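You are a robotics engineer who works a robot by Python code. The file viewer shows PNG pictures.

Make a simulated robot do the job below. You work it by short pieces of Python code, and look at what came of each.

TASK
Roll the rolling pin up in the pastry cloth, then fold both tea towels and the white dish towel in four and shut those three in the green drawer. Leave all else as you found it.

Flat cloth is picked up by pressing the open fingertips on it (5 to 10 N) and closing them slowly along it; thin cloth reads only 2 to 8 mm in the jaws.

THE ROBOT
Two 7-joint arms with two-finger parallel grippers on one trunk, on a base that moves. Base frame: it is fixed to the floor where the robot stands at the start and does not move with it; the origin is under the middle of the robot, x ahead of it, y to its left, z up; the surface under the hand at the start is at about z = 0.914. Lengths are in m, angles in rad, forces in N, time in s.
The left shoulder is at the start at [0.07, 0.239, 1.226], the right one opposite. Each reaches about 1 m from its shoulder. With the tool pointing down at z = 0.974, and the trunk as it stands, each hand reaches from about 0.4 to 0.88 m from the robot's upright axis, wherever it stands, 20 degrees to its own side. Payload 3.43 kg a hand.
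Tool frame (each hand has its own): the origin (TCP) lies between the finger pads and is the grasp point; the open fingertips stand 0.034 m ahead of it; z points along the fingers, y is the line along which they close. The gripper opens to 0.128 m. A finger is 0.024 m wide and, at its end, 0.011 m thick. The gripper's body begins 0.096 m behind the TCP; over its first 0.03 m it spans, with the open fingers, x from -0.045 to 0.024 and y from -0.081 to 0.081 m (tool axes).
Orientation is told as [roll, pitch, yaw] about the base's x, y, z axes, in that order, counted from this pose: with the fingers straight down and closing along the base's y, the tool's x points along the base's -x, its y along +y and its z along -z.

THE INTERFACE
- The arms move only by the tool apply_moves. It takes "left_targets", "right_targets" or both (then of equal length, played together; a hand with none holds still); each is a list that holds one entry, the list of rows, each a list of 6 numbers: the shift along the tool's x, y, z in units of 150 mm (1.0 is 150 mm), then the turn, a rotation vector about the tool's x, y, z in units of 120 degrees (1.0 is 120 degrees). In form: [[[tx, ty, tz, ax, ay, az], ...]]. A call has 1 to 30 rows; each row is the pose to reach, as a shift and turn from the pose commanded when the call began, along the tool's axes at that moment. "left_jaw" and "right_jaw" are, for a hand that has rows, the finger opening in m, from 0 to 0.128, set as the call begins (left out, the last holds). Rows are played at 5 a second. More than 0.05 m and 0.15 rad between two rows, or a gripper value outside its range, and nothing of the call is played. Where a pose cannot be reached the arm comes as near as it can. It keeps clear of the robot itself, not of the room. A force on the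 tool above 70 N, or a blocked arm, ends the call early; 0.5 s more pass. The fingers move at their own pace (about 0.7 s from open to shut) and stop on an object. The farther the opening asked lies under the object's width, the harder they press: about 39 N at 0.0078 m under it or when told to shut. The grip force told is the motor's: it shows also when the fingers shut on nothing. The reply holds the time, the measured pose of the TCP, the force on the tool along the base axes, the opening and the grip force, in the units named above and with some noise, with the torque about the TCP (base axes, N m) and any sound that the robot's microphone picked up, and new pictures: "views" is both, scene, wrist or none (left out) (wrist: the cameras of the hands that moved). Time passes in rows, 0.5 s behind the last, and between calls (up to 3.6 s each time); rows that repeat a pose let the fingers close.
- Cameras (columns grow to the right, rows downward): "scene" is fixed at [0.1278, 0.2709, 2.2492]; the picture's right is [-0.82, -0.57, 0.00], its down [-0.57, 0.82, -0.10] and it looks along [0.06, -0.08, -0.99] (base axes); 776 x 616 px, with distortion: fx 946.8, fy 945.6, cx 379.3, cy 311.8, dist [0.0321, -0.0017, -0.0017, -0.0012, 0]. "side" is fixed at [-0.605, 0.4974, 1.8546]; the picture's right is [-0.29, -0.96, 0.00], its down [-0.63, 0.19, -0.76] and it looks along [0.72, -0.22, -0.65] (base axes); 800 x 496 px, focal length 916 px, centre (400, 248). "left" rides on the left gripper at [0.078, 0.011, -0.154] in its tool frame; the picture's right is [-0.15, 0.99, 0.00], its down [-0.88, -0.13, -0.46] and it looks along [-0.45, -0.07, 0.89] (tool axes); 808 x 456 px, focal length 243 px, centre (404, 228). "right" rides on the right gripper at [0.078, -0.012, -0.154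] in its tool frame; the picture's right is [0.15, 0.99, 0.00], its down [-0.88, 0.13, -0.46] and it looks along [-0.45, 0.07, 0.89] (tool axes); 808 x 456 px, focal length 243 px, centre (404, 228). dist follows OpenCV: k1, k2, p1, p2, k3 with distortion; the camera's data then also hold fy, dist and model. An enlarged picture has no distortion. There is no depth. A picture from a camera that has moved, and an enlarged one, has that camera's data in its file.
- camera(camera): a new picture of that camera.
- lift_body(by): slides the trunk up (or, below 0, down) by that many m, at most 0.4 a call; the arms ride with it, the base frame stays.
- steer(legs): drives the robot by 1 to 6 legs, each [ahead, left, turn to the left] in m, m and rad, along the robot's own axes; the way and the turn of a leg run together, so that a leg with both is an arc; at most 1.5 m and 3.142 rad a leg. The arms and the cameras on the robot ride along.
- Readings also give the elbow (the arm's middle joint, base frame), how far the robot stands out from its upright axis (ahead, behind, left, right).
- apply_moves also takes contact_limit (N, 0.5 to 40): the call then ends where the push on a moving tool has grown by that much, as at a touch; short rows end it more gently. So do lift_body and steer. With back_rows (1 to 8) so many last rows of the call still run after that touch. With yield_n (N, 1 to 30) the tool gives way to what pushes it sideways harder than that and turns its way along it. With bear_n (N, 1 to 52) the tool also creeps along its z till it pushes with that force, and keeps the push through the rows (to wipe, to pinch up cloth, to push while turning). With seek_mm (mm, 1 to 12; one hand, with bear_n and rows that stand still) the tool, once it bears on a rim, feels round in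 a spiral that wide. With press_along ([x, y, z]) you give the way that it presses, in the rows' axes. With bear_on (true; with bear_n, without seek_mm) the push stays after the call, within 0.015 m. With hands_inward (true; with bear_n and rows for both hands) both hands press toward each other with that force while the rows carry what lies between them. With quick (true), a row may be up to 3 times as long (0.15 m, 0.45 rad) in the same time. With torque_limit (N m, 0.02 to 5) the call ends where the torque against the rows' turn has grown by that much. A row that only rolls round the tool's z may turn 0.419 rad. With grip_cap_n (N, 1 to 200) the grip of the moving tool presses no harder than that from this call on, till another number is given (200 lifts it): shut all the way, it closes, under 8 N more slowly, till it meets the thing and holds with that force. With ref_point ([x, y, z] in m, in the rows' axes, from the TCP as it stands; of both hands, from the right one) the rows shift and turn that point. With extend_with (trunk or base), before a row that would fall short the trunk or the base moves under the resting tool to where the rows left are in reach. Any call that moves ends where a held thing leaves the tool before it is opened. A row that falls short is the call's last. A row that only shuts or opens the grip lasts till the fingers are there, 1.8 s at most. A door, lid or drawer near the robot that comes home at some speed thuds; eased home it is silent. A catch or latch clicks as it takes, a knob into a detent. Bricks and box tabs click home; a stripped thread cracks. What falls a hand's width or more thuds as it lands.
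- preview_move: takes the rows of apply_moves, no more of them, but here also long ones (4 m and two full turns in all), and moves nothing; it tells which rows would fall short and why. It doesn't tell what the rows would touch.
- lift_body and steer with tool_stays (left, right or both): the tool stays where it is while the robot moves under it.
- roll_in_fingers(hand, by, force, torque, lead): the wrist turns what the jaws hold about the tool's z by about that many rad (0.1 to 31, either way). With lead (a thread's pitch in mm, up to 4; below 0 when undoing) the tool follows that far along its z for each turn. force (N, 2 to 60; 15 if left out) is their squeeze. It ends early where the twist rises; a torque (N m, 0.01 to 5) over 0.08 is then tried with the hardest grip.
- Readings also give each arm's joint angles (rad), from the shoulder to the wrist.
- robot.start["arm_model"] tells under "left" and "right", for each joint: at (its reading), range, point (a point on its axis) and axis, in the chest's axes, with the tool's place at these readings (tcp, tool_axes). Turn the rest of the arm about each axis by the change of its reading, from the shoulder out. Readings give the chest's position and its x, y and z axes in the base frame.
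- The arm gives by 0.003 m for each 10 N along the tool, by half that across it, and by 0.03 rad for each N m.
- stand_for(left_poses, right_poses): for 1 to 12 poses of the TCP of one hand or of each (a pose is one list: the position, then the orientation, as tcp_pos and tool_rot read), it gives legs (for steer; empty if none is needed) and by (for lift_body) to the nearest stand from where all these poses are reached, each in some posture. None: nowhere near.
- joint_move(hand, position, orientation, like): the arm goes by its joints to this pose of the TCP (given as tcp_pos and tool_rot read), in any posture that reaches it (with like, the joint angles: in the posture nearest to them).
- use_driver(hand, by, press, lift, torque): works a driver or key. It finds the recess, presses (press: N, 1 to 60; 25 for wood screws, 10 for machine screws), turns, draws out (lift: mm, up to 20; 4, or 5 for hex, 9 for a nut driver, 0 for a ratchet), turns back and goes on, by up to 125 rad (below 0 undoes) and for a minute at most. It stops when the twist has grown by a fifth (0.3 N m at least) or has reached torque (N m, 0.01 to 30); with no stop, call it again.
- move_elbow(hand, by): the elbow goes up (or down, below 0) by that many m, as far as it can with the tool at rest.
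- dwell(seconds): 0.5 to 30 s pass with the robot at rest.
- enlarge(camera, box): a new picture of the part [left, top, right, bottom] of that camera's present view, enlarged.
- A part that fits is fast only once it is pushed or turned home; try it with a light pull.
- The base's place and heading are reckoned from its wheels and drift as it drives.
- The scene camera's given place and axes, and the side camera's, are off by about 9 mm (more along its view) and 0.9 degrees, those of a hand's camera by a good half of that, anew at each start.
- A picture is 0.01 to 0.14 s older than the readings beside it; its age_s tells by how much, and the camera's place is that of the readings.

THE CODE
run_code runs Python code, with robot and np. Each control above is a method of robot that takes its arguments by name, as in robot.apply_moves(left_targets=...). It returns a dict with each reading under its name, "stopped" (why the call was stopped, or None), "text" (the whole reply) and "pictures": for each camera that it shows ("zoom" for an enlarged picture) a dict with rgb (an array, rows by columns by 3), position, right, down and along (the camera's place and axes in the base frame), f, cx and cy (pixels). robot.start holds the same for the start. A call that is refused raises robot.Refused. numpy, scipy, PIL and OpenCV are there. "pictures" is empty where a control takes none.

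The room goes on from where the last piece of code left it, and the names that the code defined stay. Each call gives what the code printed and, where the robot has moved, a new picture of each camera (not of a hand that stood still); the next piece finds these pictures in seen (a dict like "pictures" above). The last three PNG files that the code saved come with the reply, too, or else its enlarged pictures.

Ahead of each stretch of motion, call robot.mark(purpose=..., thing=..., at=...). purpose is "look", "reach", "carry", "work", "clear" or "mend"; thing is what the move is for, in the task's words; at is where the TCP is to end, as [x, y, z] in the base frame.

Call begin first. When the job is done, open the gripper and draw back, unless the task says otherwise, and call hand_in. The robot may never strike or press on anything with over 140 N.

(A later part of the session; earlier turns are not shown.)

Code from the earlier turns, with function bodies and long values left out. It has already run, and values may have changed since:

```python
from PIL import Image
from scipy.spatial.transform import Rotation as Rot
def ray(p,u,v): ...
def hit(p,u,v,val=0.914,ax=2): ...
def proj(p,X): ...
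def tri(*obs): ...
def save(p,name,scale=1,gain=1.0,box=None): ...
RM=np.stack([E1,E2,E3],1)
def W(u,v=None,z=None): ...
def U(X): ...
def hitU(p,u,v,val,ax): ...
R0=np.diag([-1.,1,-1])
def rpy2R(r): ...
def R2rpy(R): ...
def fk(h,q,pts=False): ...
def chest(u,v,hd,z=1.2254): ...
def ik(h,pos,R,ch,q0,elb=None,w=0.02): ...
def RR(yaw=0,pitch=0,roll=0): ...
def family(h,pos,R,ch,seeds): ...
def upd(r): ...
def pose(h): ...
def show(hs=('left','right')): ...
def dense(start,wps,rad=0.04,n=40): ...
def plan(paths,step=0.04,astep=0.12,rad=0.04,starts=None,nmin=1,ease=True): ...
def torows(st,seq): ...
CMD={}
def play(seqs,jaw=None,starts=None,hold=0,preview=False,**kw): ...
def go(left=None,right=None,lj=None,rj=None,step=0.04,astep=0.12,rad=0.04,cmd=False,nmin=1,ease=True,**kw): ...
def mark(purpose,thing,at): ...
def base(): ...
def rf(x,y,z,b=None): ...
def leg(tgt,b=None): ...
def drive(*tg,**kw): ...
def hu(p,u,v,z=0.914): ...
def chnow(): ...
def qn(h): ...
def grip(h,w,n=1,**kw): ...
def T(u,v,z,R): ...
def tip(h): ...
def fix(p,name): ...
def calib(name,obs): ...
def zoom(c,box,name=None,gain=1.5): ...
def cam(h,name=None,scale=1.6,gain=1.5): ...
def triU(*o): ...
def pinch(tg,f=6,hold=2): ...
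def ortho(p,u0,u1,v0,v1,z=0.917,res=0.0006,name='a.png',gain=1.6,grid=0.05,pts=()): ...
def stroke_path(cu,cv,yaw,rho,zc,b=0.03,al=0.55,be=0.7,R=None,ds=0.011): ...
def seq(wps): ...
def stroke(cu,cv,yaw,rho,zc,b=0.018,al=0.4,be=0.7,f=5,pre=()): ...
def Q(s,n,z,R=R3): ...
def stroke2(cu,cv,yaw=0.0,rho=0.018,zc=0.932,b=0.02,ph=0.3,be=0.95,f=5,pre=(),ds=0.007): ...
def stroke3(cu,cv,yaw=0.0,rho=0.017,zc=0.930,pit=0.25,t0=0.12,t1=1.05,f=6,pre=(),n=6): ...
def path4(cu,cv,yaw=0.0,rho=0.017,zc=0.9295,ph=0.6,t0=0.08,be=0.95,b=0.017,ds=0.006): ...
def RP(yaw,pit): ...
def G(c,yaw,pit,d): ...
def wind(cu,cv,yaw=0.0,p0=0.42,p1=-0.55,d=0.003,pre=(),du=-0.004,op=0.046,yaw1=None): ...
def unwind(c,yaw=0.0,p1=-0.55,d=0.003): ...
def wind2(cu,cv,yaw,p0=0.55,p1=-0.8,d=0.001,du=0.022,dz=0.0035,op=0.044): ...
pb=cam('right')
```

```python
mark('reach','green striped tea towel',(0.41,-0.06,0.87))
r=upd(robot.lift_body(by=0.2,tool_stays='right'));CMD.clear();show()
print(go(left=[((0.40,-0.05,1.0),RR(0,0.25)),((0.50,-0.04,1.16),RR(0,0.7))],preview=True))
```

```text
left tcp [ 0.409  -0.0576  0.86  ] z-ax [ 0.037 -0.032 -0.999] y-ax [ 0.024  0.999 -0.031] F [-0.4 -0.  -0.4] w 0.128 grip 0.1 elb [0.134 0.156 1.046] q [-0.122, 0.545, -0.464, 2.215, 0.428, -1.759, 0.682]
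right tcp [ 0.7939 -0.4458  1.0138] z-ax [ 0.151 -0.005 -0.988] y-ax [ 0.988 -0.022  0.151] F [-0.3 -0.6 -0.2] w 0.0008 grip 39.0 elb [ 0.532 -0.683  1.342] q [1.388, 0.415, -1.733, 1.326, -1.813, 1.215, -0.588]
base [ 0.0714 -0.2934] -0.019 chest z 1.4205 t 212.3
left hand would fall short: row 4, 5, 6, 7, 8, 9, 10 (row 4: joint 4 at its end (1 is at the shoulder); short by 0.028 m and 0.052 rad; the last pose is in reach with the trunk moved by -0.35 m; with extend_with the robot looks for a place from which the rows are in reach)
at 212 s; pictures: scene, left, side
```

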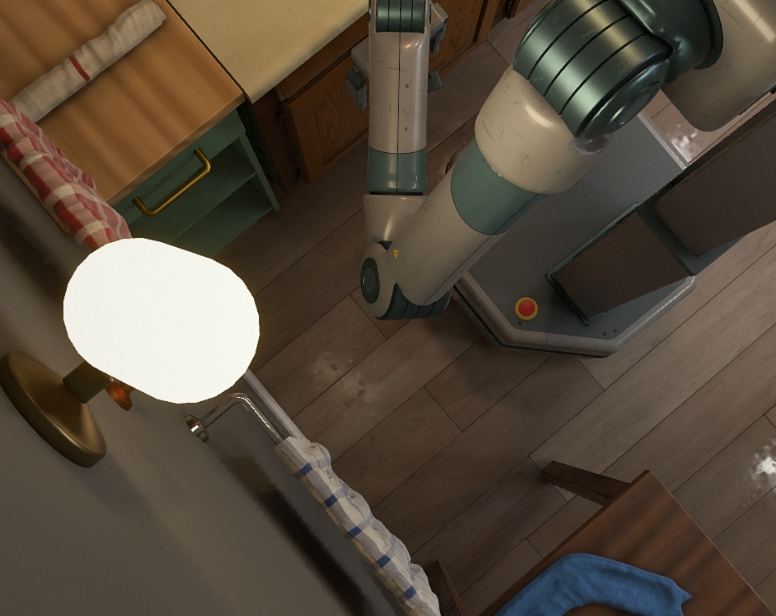

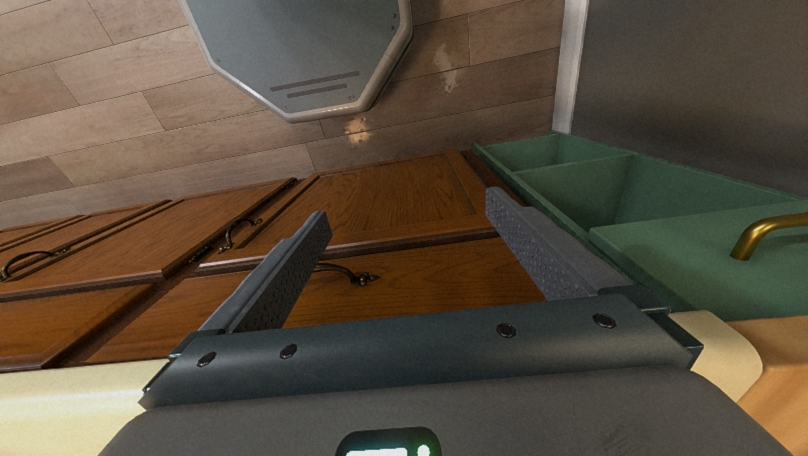

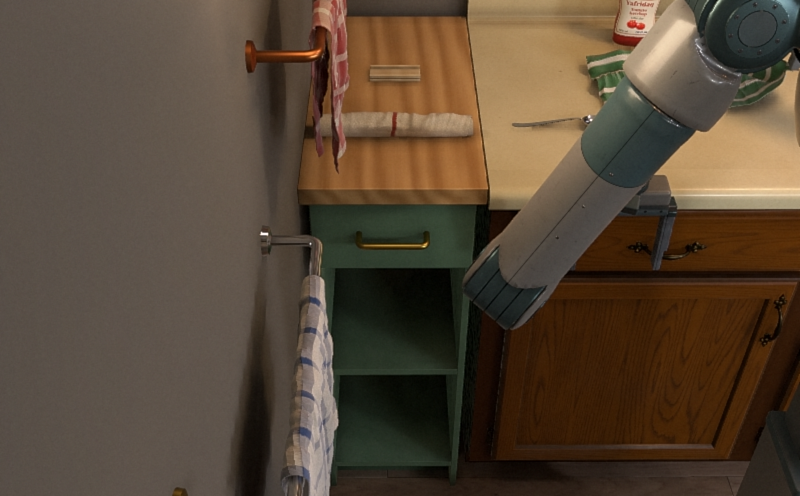

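```python
def RH(hd,pitch,spin=0):
    "tool pitched by pitch toward room heading hd, spun about its own axis first"
    return RM@Rot.from_euler('z',hd).as_matrix()@Rot.from_euler('y',-pitch).as_matrix()@Rot.from_euler('z',spin).as_matrix()@R0
wp=[((0.43,-0.05,0.985),RR(0,0)),((0.58,-0.04,1.07),RH(-0.15,0.4)),((0.70,-0.10,1.20),RH(-0.5,1.0))]
t=go(left=wp,preview=True);print(t)
if 'short' not in t:
    mark('look','white dish towel',wp[-1][0])
    go(left=wp,lj=0.04,grip_cap_n=200);show()
    pl=cam('left','left.png')
```

```text
every row is in reach
left tcp [ 0.6989 -0.1012  1.2005] z-ax [ 0.739 -0.403 -0.54 ] y-ax [ 0.477  0.879 -0.003] F [-2.5 -1.3 -0.4] w 0.04 grip 0.1 elb [0.348 0.25  1.192] q [0.62, 0.843, -0.625, 2.286, 0.66, -1.166, 0.567]
right tcp [ 0.7941 -0.4456  1.0144] z-ax [ 0.151 -0.005 -0.988] y-ax [ 0.988 -0.022  0.151] F [ 0.1 -0.4 -0.3] w 0.0008 grip 39.2 elb [ 0.532 -0.684  1.343] q [1.389, 0.419, -1.733, 1.332, -1.815, 1.216, -0.583]
base [ 0.0714 -0.2934] -0.019 chest z 1.4206 t 216.8
  > left joints allow a turn about the tool's z of: [4.887, -3.491]
at 217 s; pictures: scene, left, side, left.png
```

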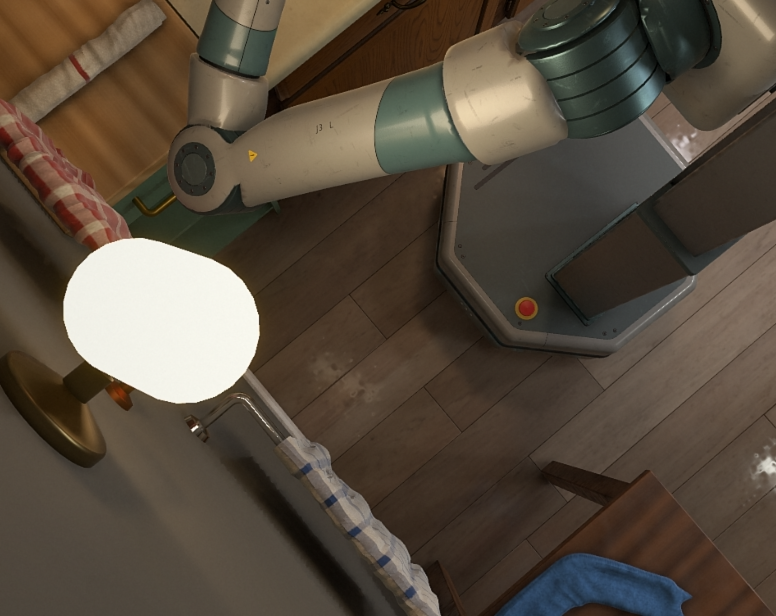

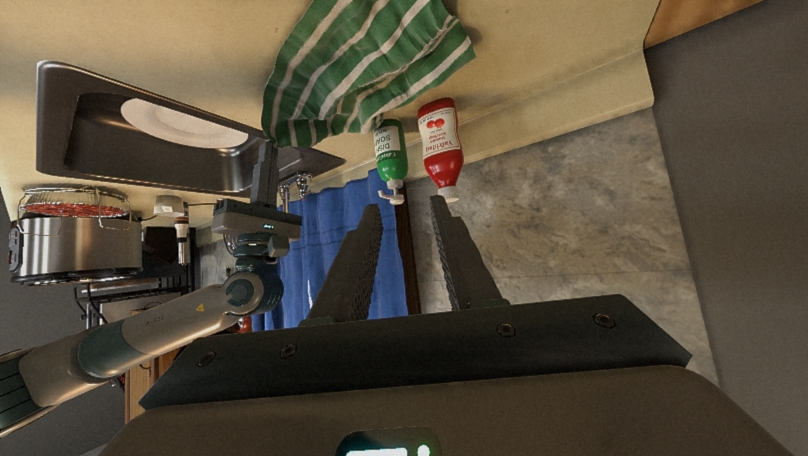

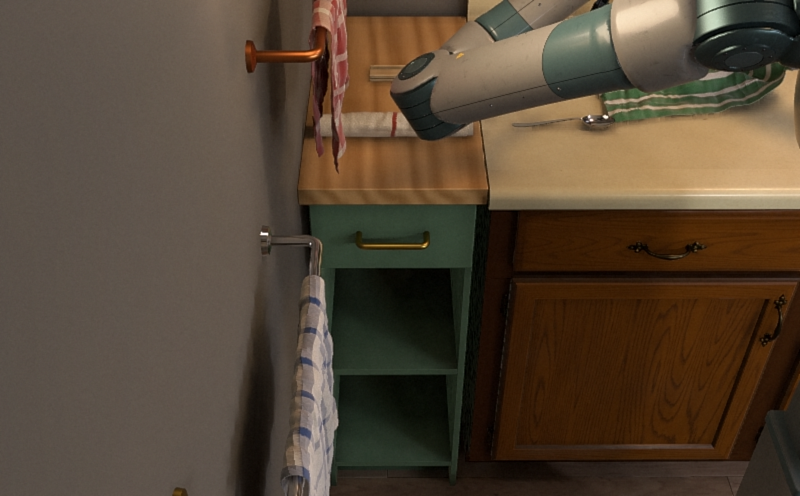

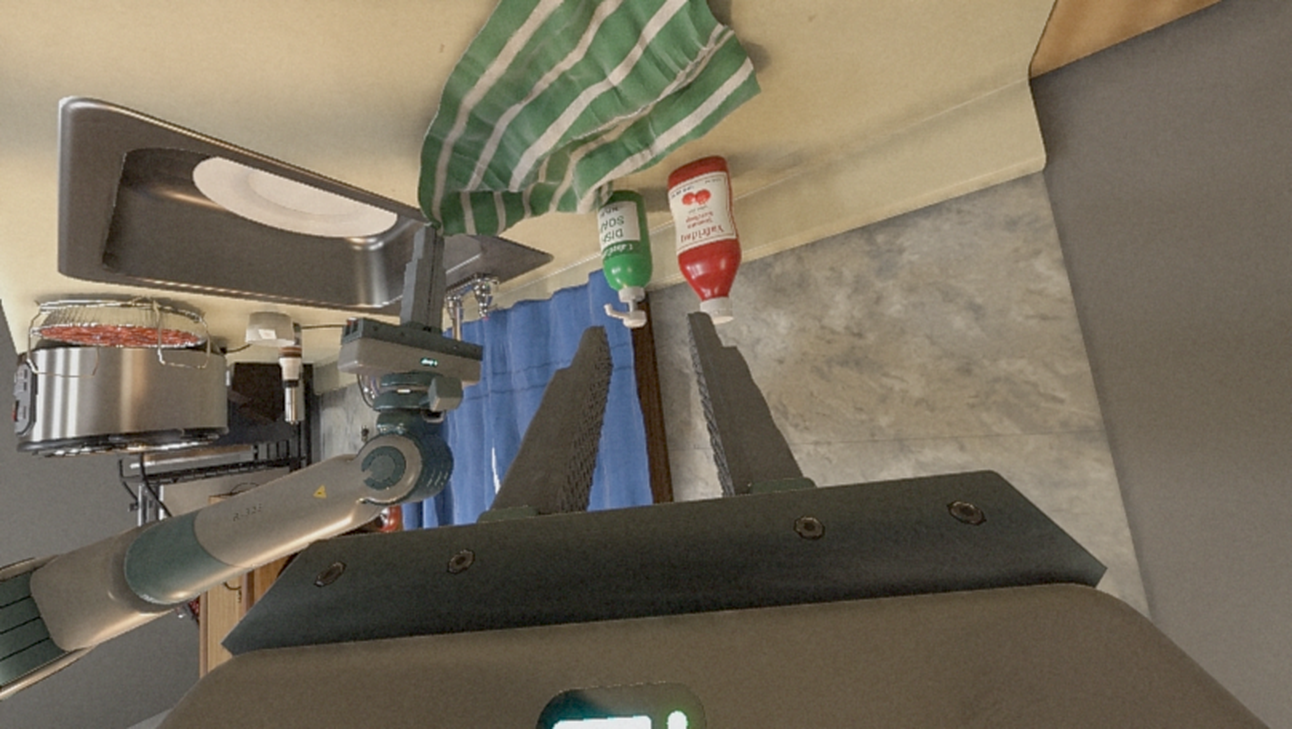

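```python
z=zoom('left',[0,150,260,456],'a.png');z2=zoom('left',[240,0,500,200],'b.png')
im=Image.open('a.png').rotate(180);im.save('a.png')
ortho(pl,0.6,1.1,-0.55,0.05,name='c.png',res=0.0007)
print(hu(pl,760/1.6,90/1.6),hu(pl,640/1.6,190/1.6),hu(pl,700/1.6,160/1.6),hu(pl,60/1.6,97/1.6))
```

```text
[ 0.9472 -0.0797  0.914 ] [ 1.0121 -0.2732  0.914 ] [ 1.01   -0.1773  0.914 ] [ 0.5575 -0.5385  0.914 ]
at 217 s; pictures: b.png, a.png, c.png
```

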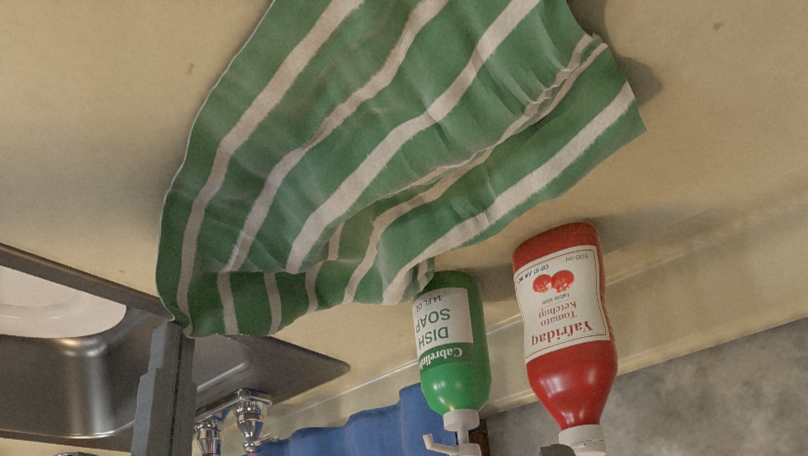

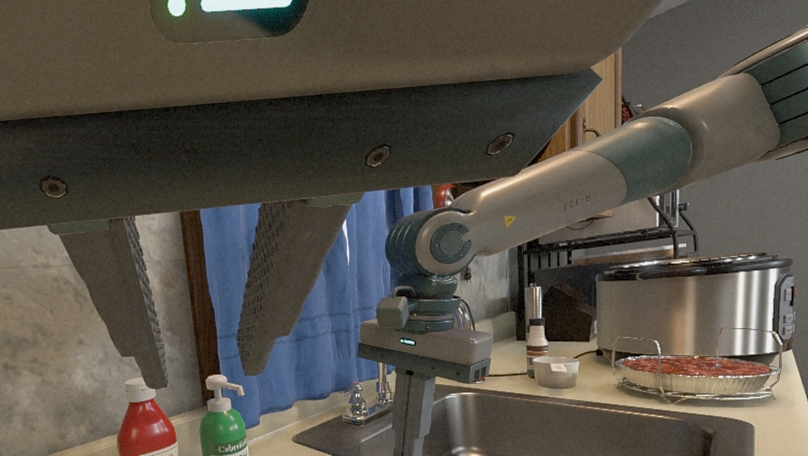

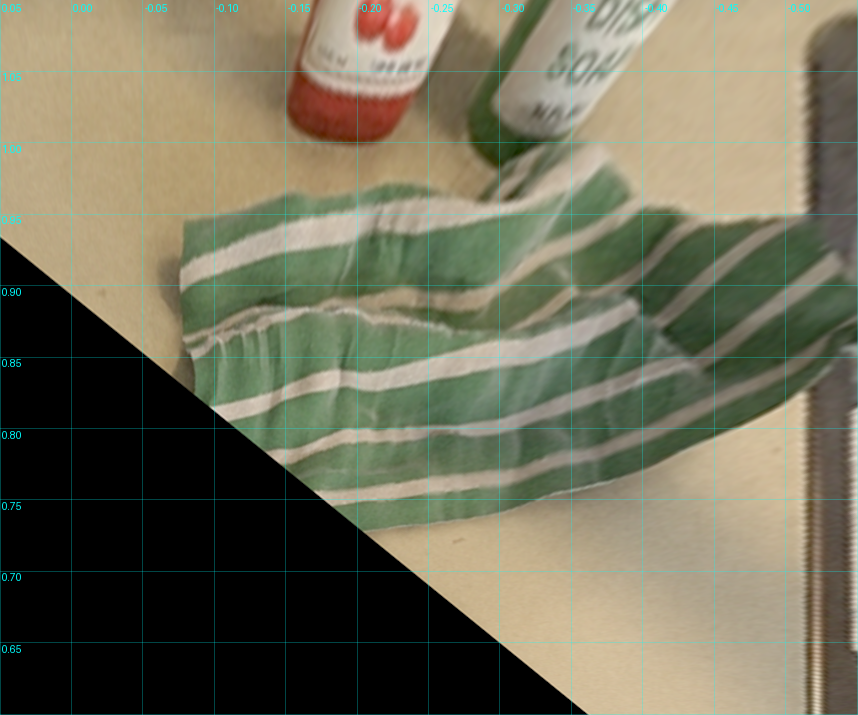

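```python
RL=RR(np.pi/2,0.15);RRt=RR(-np.pi/2,0.15)
wp=[T(0.73,-0.125,1.0,RL)]
t=go(left=wp,preview=True,astep=0.14);print(t)
if 'short' not in t:
    mark('reach','green striped tea towel',wp[-1][0])
    go(left=wp,astep=0.14);show()
    pl=cam('left','left.png');ortho(pl,0.62,0.85,-0.22,0.0,name='c.png',res=0.0003,grid=0.02)
```

```text
every row is in reach
left tcp [ 0.7253 -0.1243  1.0342] z-ax [ 0.151  0.006 -0.988] y-ax [-0.988  0.006 -0.151] F [-1.1  0.1 -0.9] w 0.04 grip 0.1 elb [0.431 0.032 1.11 ] q [0.668, 0.248, -0.478, 1.684, 0.471, -2.021, 2.129]
right tcp [ 0.794  -0.4463  1.0143] z-ax [ 0.151 -0.003 -0.988] y-ax [ 0.988 -0.022  0.151] F [-0.2 -0.5 -0.1] w 0.0008 grip 39.4 elb [ 0.532 -0.685  1.343] q [1.391, 0.419, -1.733, 1.335, -1.815, 1.216, -0.581]
base [ 0.0714 -0.2934] -0.019 chest z 1.4203 t 221.3
  > left joints allow a turn about the tool's z of: [5.76, -0.873]
at 221 s; pictures: scene, left, side, left.png, c.png
```

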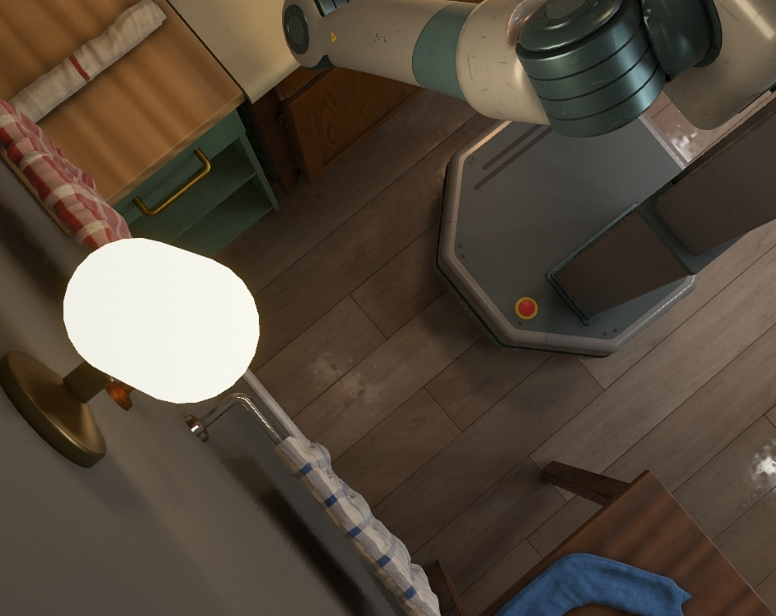

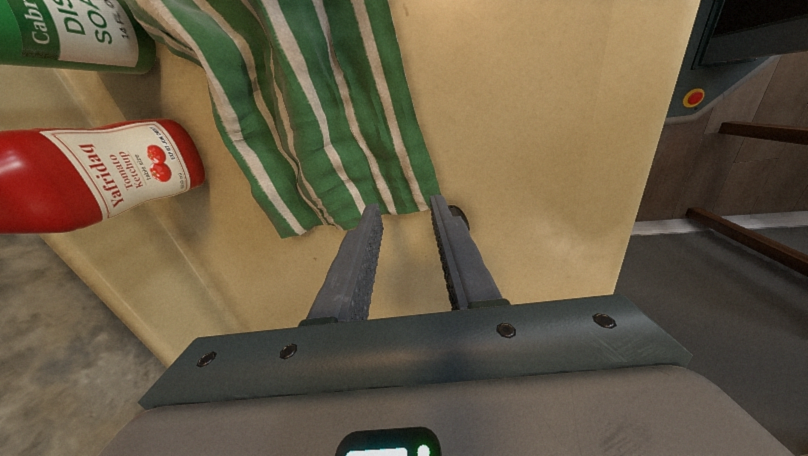

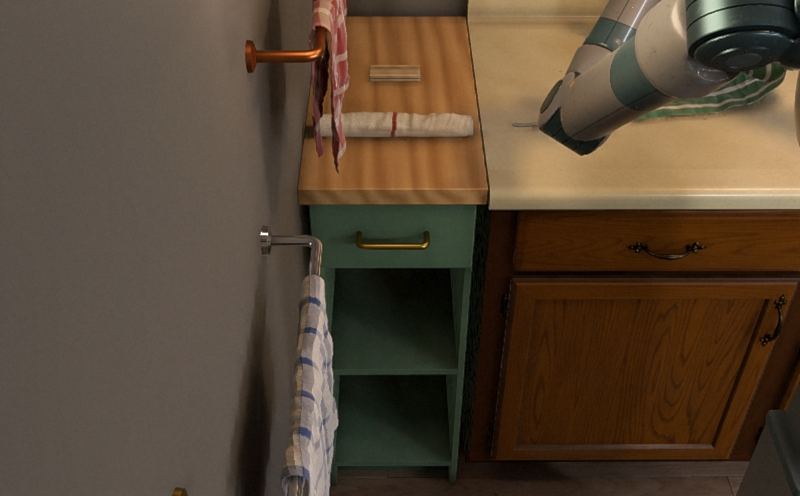

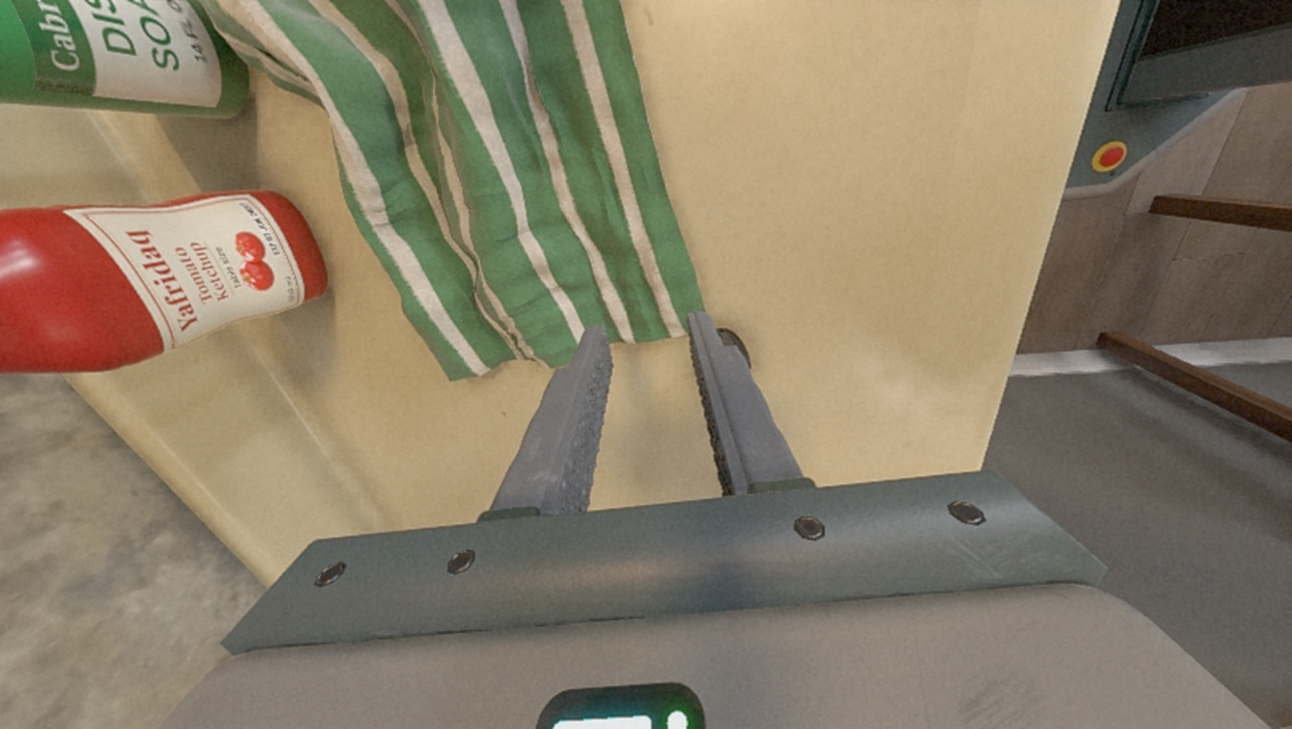

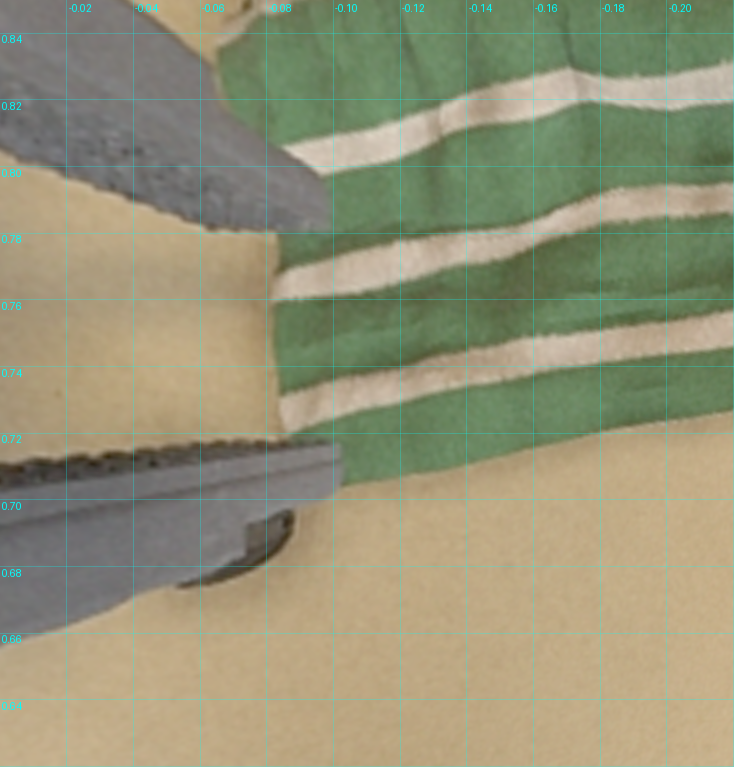

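```python
R=RR(np.pi/2+0.1,0.0)
wp=[T(0.720,-0.108,0.95,R),T(0.720,-0.108,0.922,R)]
t=go(left=wp,preview=True);print(t)
if 'short' not in t:
    mark('reach','green striped tea towel',T(0.72,-0.108,0.915,R)[0])
    go(left=wp,lj=0.036,step=0.03);show(['left'])
    pl=cam('left');ortho(pl,0.65,0.80,-0.18,-0.03,name='c.png',res=0.0002,grid=0.01)
```

```text
every row is in reach
left tcp [ 0.7199 -0.1085  0.9558] z-ax [-0.001 -0.005 -1.   ] y-ax [-0.995 -0.102  0.002] F [-1.4  0.3  0. ] w 0.036 grip 0.0 elb [0.435 0.071 1.128] q [0.712, 0.356, -0.681, 1.475, 0.696, -1.84, 2.304]
base [ 0.0714 -0.2934] -0.019 chest z 1.4205 t 222.7
  > left joints allow a turn about the tool's z of: [5.585, -1.047]
at 223 s; pictures: scene, left, side, c.png
```

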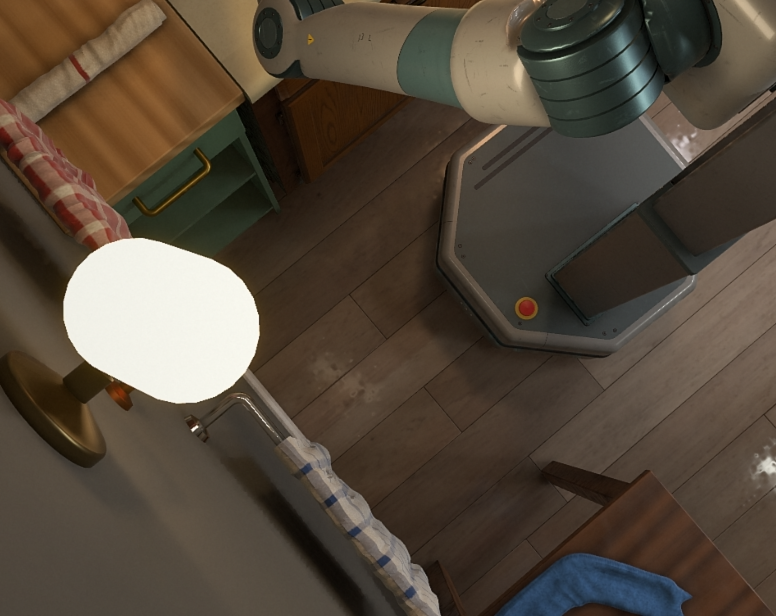

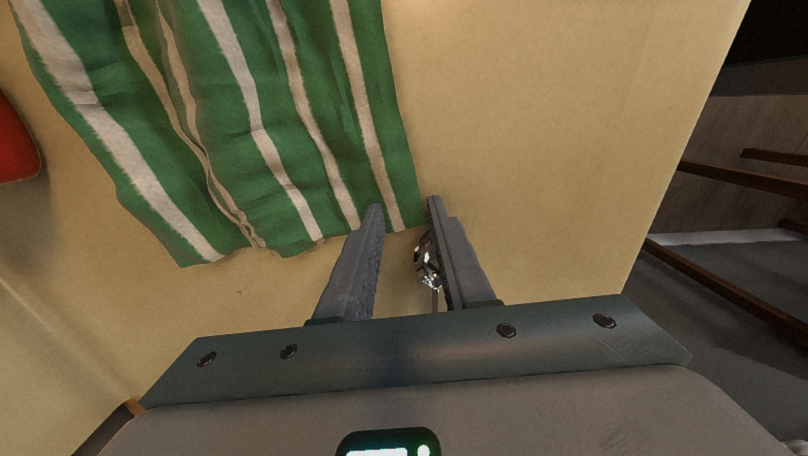

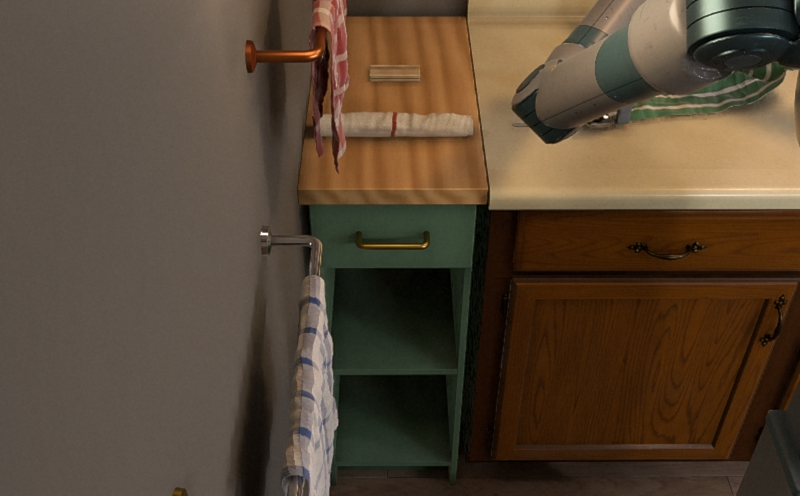

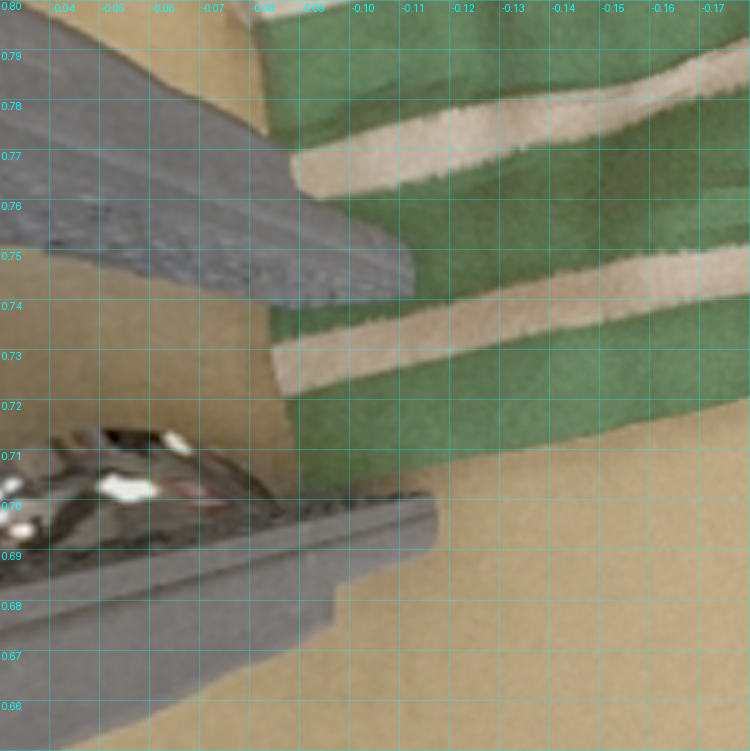

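```python
r=pinch({'left':T(0.720,-0.109,0.916,R)},f=6)
pl=cam('left','left.png');print(tip('left'),tip('right'),np.linalg.norm(tip('left')-tip('right')))
```

```text
left tcp [ 0.7199 -0.1092  0.9494] z-ax [ 0.007 -0.004 -1.   ] y-ax [-0.995 -0.102 -0.007] F [-1.2  1.1  9.9] w 0.036 grip 0.0 elb [0.434 0.07  1.126] q [0.705, 0.351, -0.682, 1.463, 0.682, -1.82, 2.297]
base [ 0.0714 -0.2934] -0.019 chest z 1.4207 t 223.5
  > left joints allow a turn about the tool's z of: [5.585, -1.396]
left tcp [ 0.7201 -0.1095  0.9496] z-ax [ 0.002 -0.003 -1.   ] y-ax [-0.995 -0.103 -0.002] F [-0.7  0.4  6.9] w 0.0024 grip 39.2 elb [0.434 0.069 1.126] q [0.705, 0.349, -0.681, 1.461, 0.684, -1.826, 2.297]
base [ 0.0714 -0.2934] -0.019 chest z 1.4205 t 225.3
  > left joints allow a turn about the tool's z of: [5.585, -1.396]
[ 0.7202 -0.1096  0.9156] [ 0.7988 -0.4465  0.981 ] 0.3521670195182163
at 225 s; pictures: scene, left, side, left.png
```

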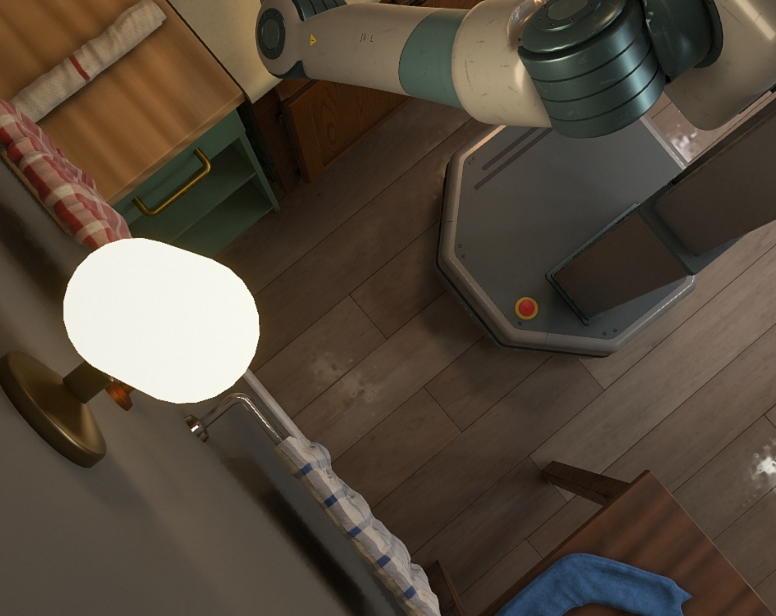

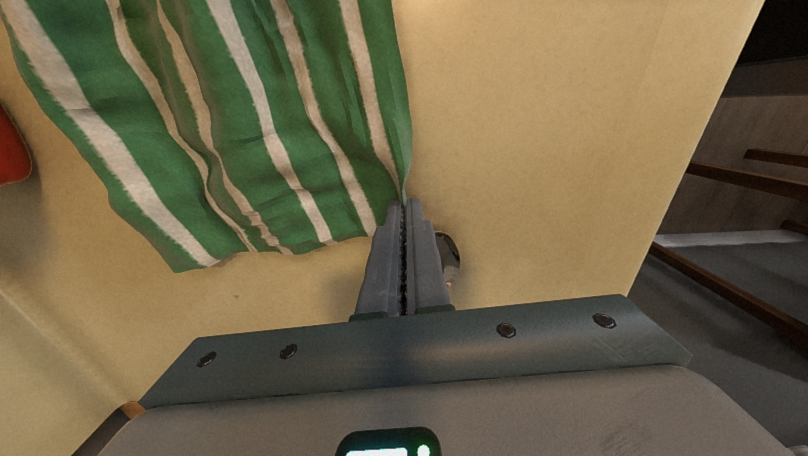

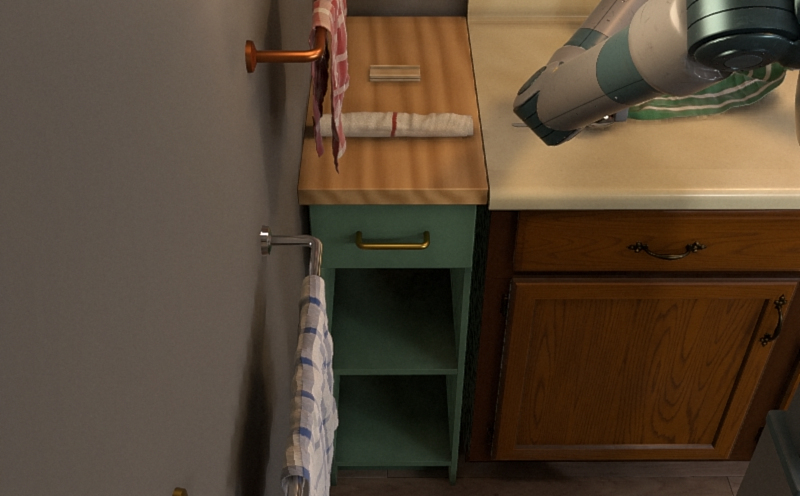

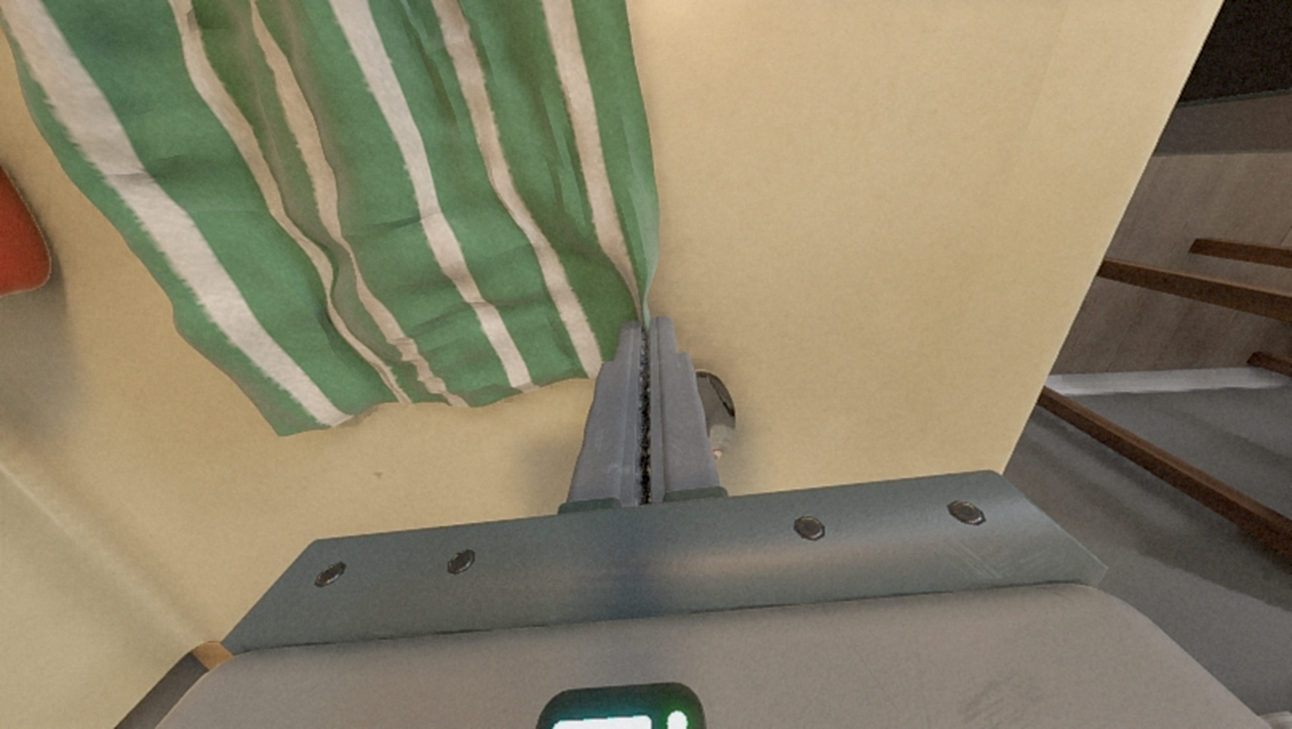

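```python
def two(path,vc,half,tilt=0.0):
    "path: [(u,z,pitch)] -> waypoints for both hands, cameras inside"
    L=[T(u,vc+half,z,RR(np.pi/2,p,-tilt)) for u,z,p in path];Rr=[T(u,vc-half,z,RR(-np.pi/2,p,tilt)) for u,z,p in path]
    return L,Rr
L,Rr=two([(0.74,1.03,0.25),(0.70,1.17,0.45),(0.62,1.25,0.5)],-0.298,0.174)
t=go(left=L,right=Rr,preview=True);print(t)
if 'short' not in t:
    mark('work','green striped tea towel',L[-1][0])
    go(left=L,right=Rr,step=0.03);show()
    pl=cam('left','left.png');pr=cam('right','right.png');zoom('side',[500,0,800,186],'a.png')
```

```text
every row is in reach
left tcp [ 0.6059 -0.1216  1.2768] z-ax [ 0.476 -0.011 -0.879] y-ax [-0.88   0.002 -0.476] F [-1.1 -0.8 -0.8] w 0.0024 grip 39.3 elb [0.494 0.183 1.336] q [1.272, 0.667, -0.972, 2.386, 1.155, -2.012, 3.019]
right tcp [ 0.6027 -0.4733  1.279 ] z-ax [ 0.479  0.    -0.878] y-ax [0.878 0.    0.479] F [ 0.3 -1.9  0.2] w 0.0008 grip 39.3 elb [ 0.458 -0.81   1.491] q [1.782, 0.761, -1.599, 2.374, -1.881, 1.555, 0.03]
base [ 0.0714 -0.2934] -0.019 chest z 1.4219 t 229.7
  > left joints allow a turn about the tool's z of: [6.283, 0.0]
  > right joints allow a turn about the tool's z of: [3.142, -3.142]
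at 231 s; pictures: scene, right, left, side, left.png, right.png, a.png
```

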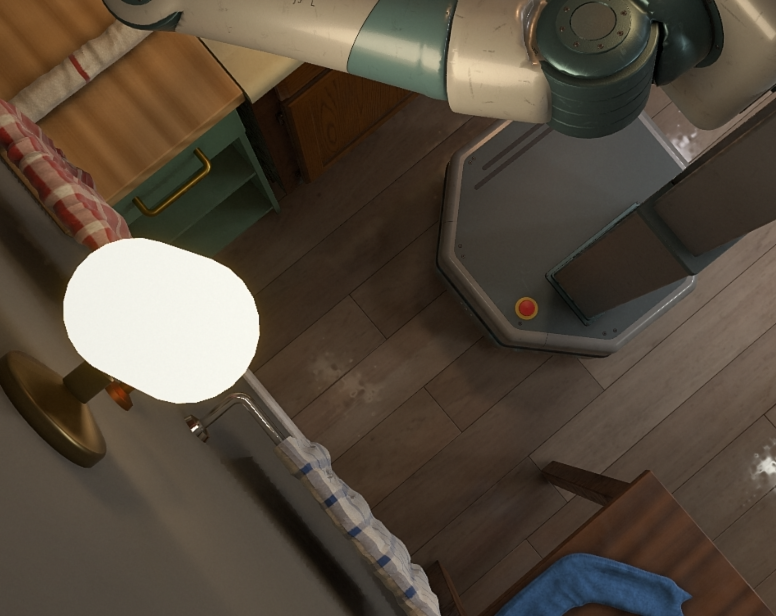

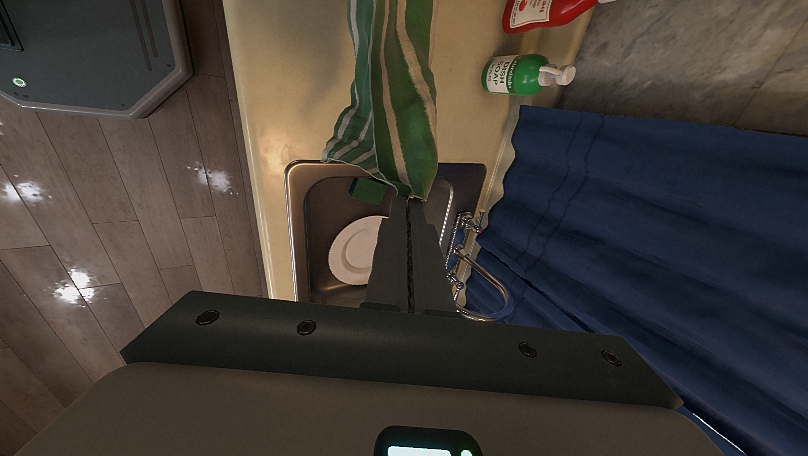

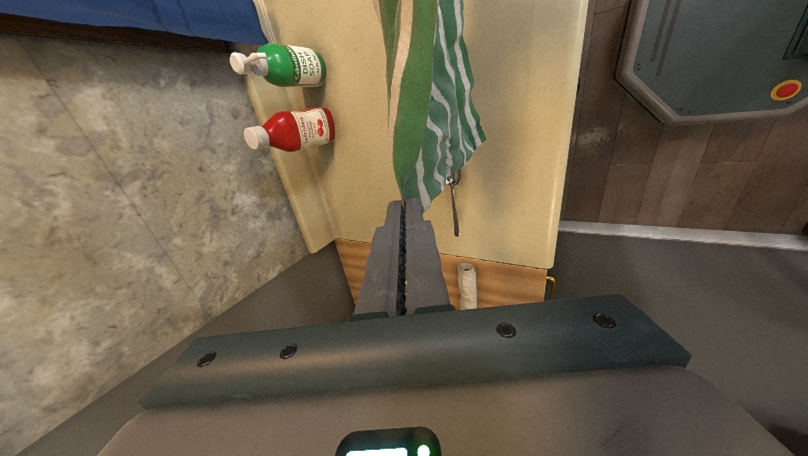

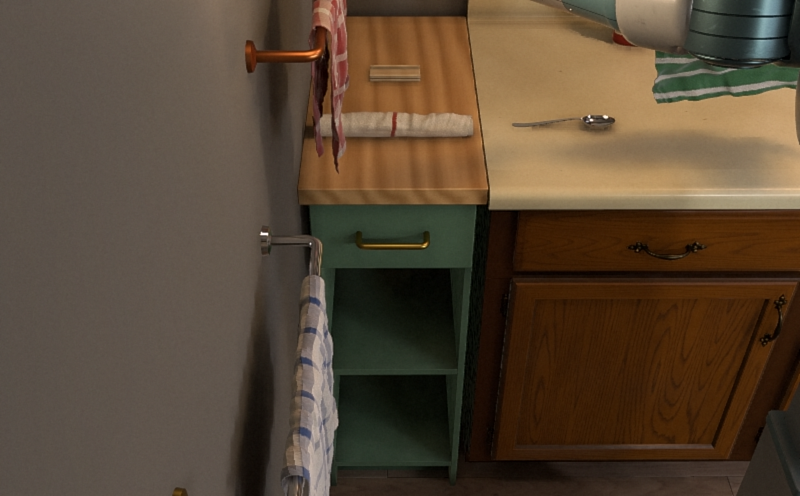

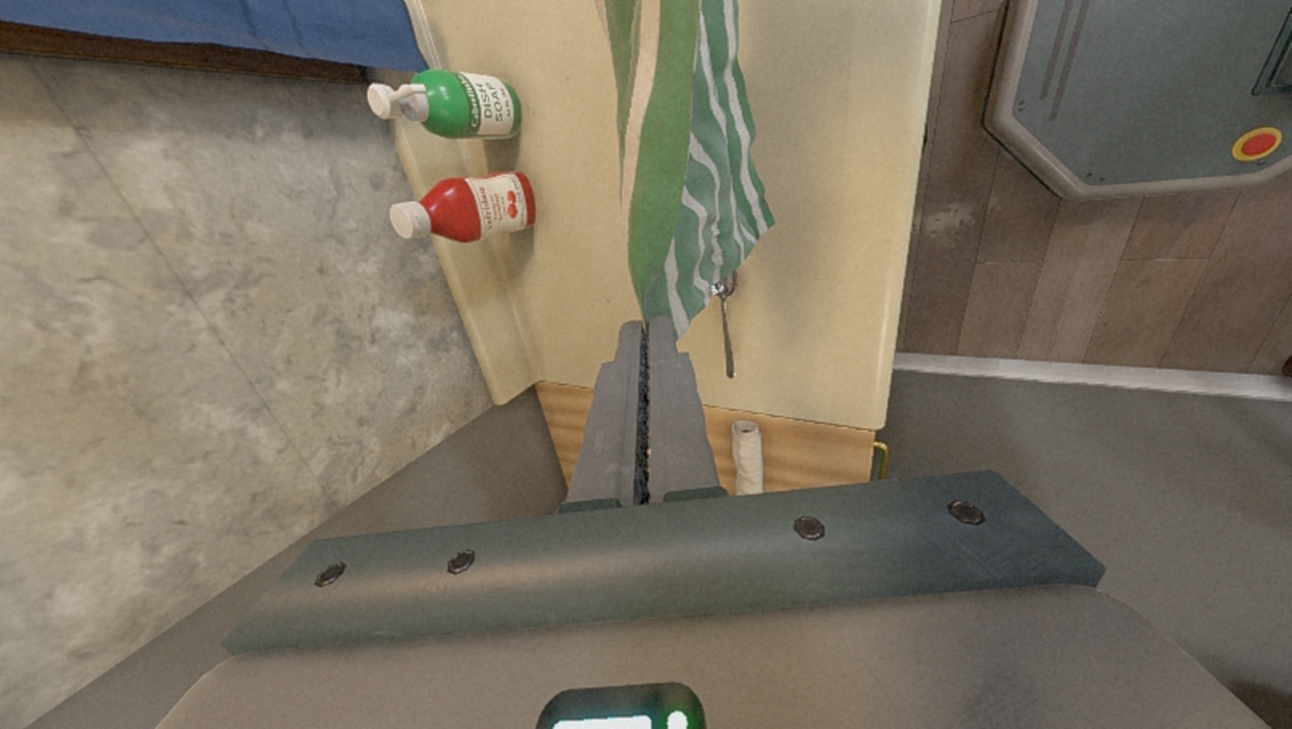

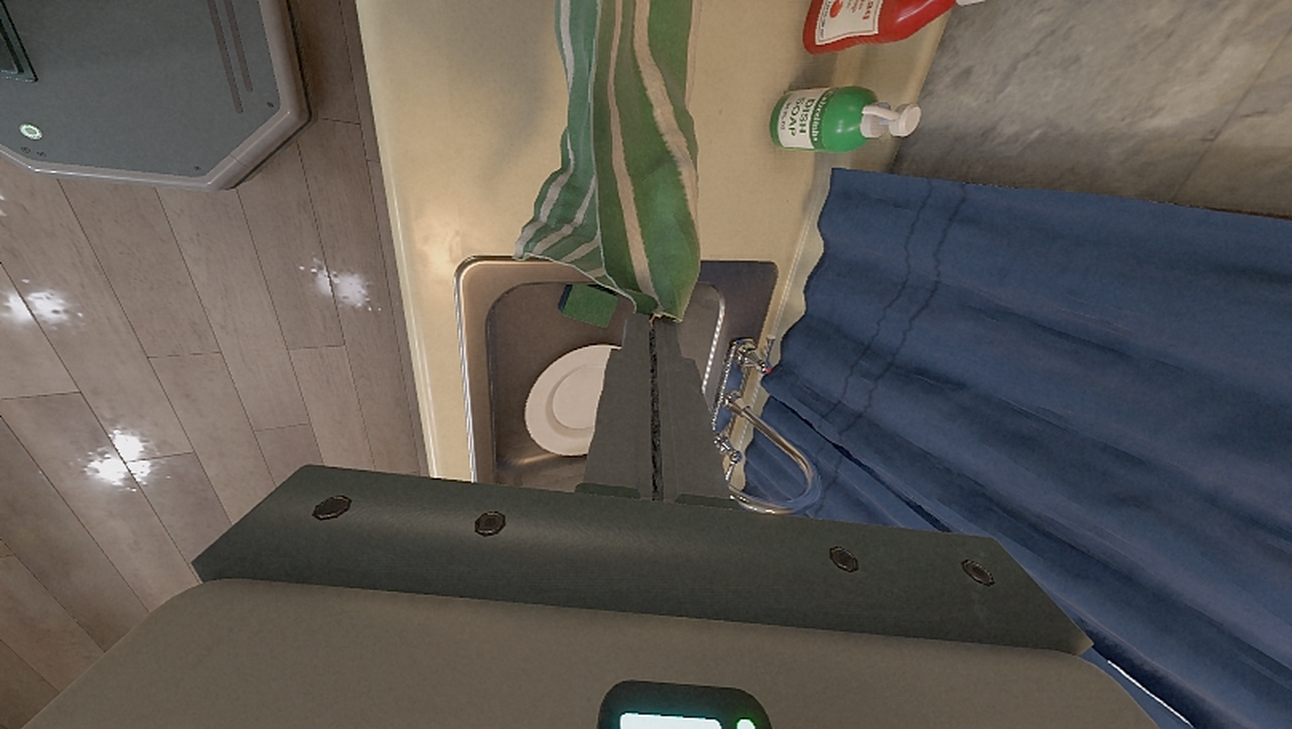

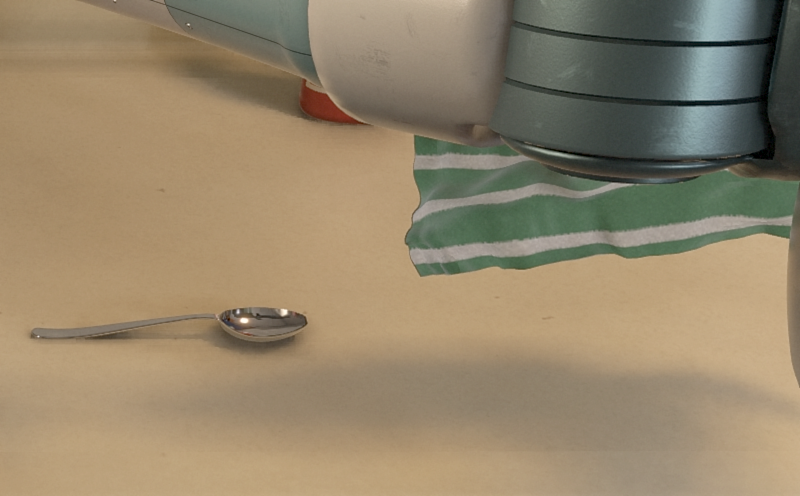

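```python
zs=zoom('side',[500,0,800,186])
print(triU((pl,775/1.6,222/1.6),(zs,420,277)))
for z in(0.96,0.98,1.0):print(z,hu(pl,775/1.6,222/1.6,z),hu(pr,515/1.6,256/1.6,z))
L,Rr=two([(0.64,1.19,0.45),(0.72,1.135,0.35),(0.81,1.05,0.3),(0.74,1.0,0.6),(0.68,0.93,0.85)],-0.303,0.174)
print(go(left=L,right=Rr,preview=True))
for j in robot.start['arm_model']['left']['joints'] if 'joints' in robot.start['arm_model']['left'] else []:print(j)
```

```text
(array([ 0.6075, -0.1359,  1.018 ]), [0.001, 0.001])
0.96 [ 0.6195 -0.1279  0.96  ] [ 0.6147 -0.5055  0.96  ]
0.98 [ 0.6152 -0.131   0.98  ] [ 0.6105 -0.5007  0.98  ]
1.0 [ 0.6109 -0.1341  1.    ] [ 0.6063 -0.4958  1.    ]
right hand would fall short: row 12, 13 (row 12: joint 5 at its end (1 is at the shoulder); short by 0.021 m and 0.052 rad; another posture of the arm reaches the last pose; with extend_with the robot looks for a place from which the rows are in reach)
at 231 s; pictures: scene, side, 341_zoom.png
```

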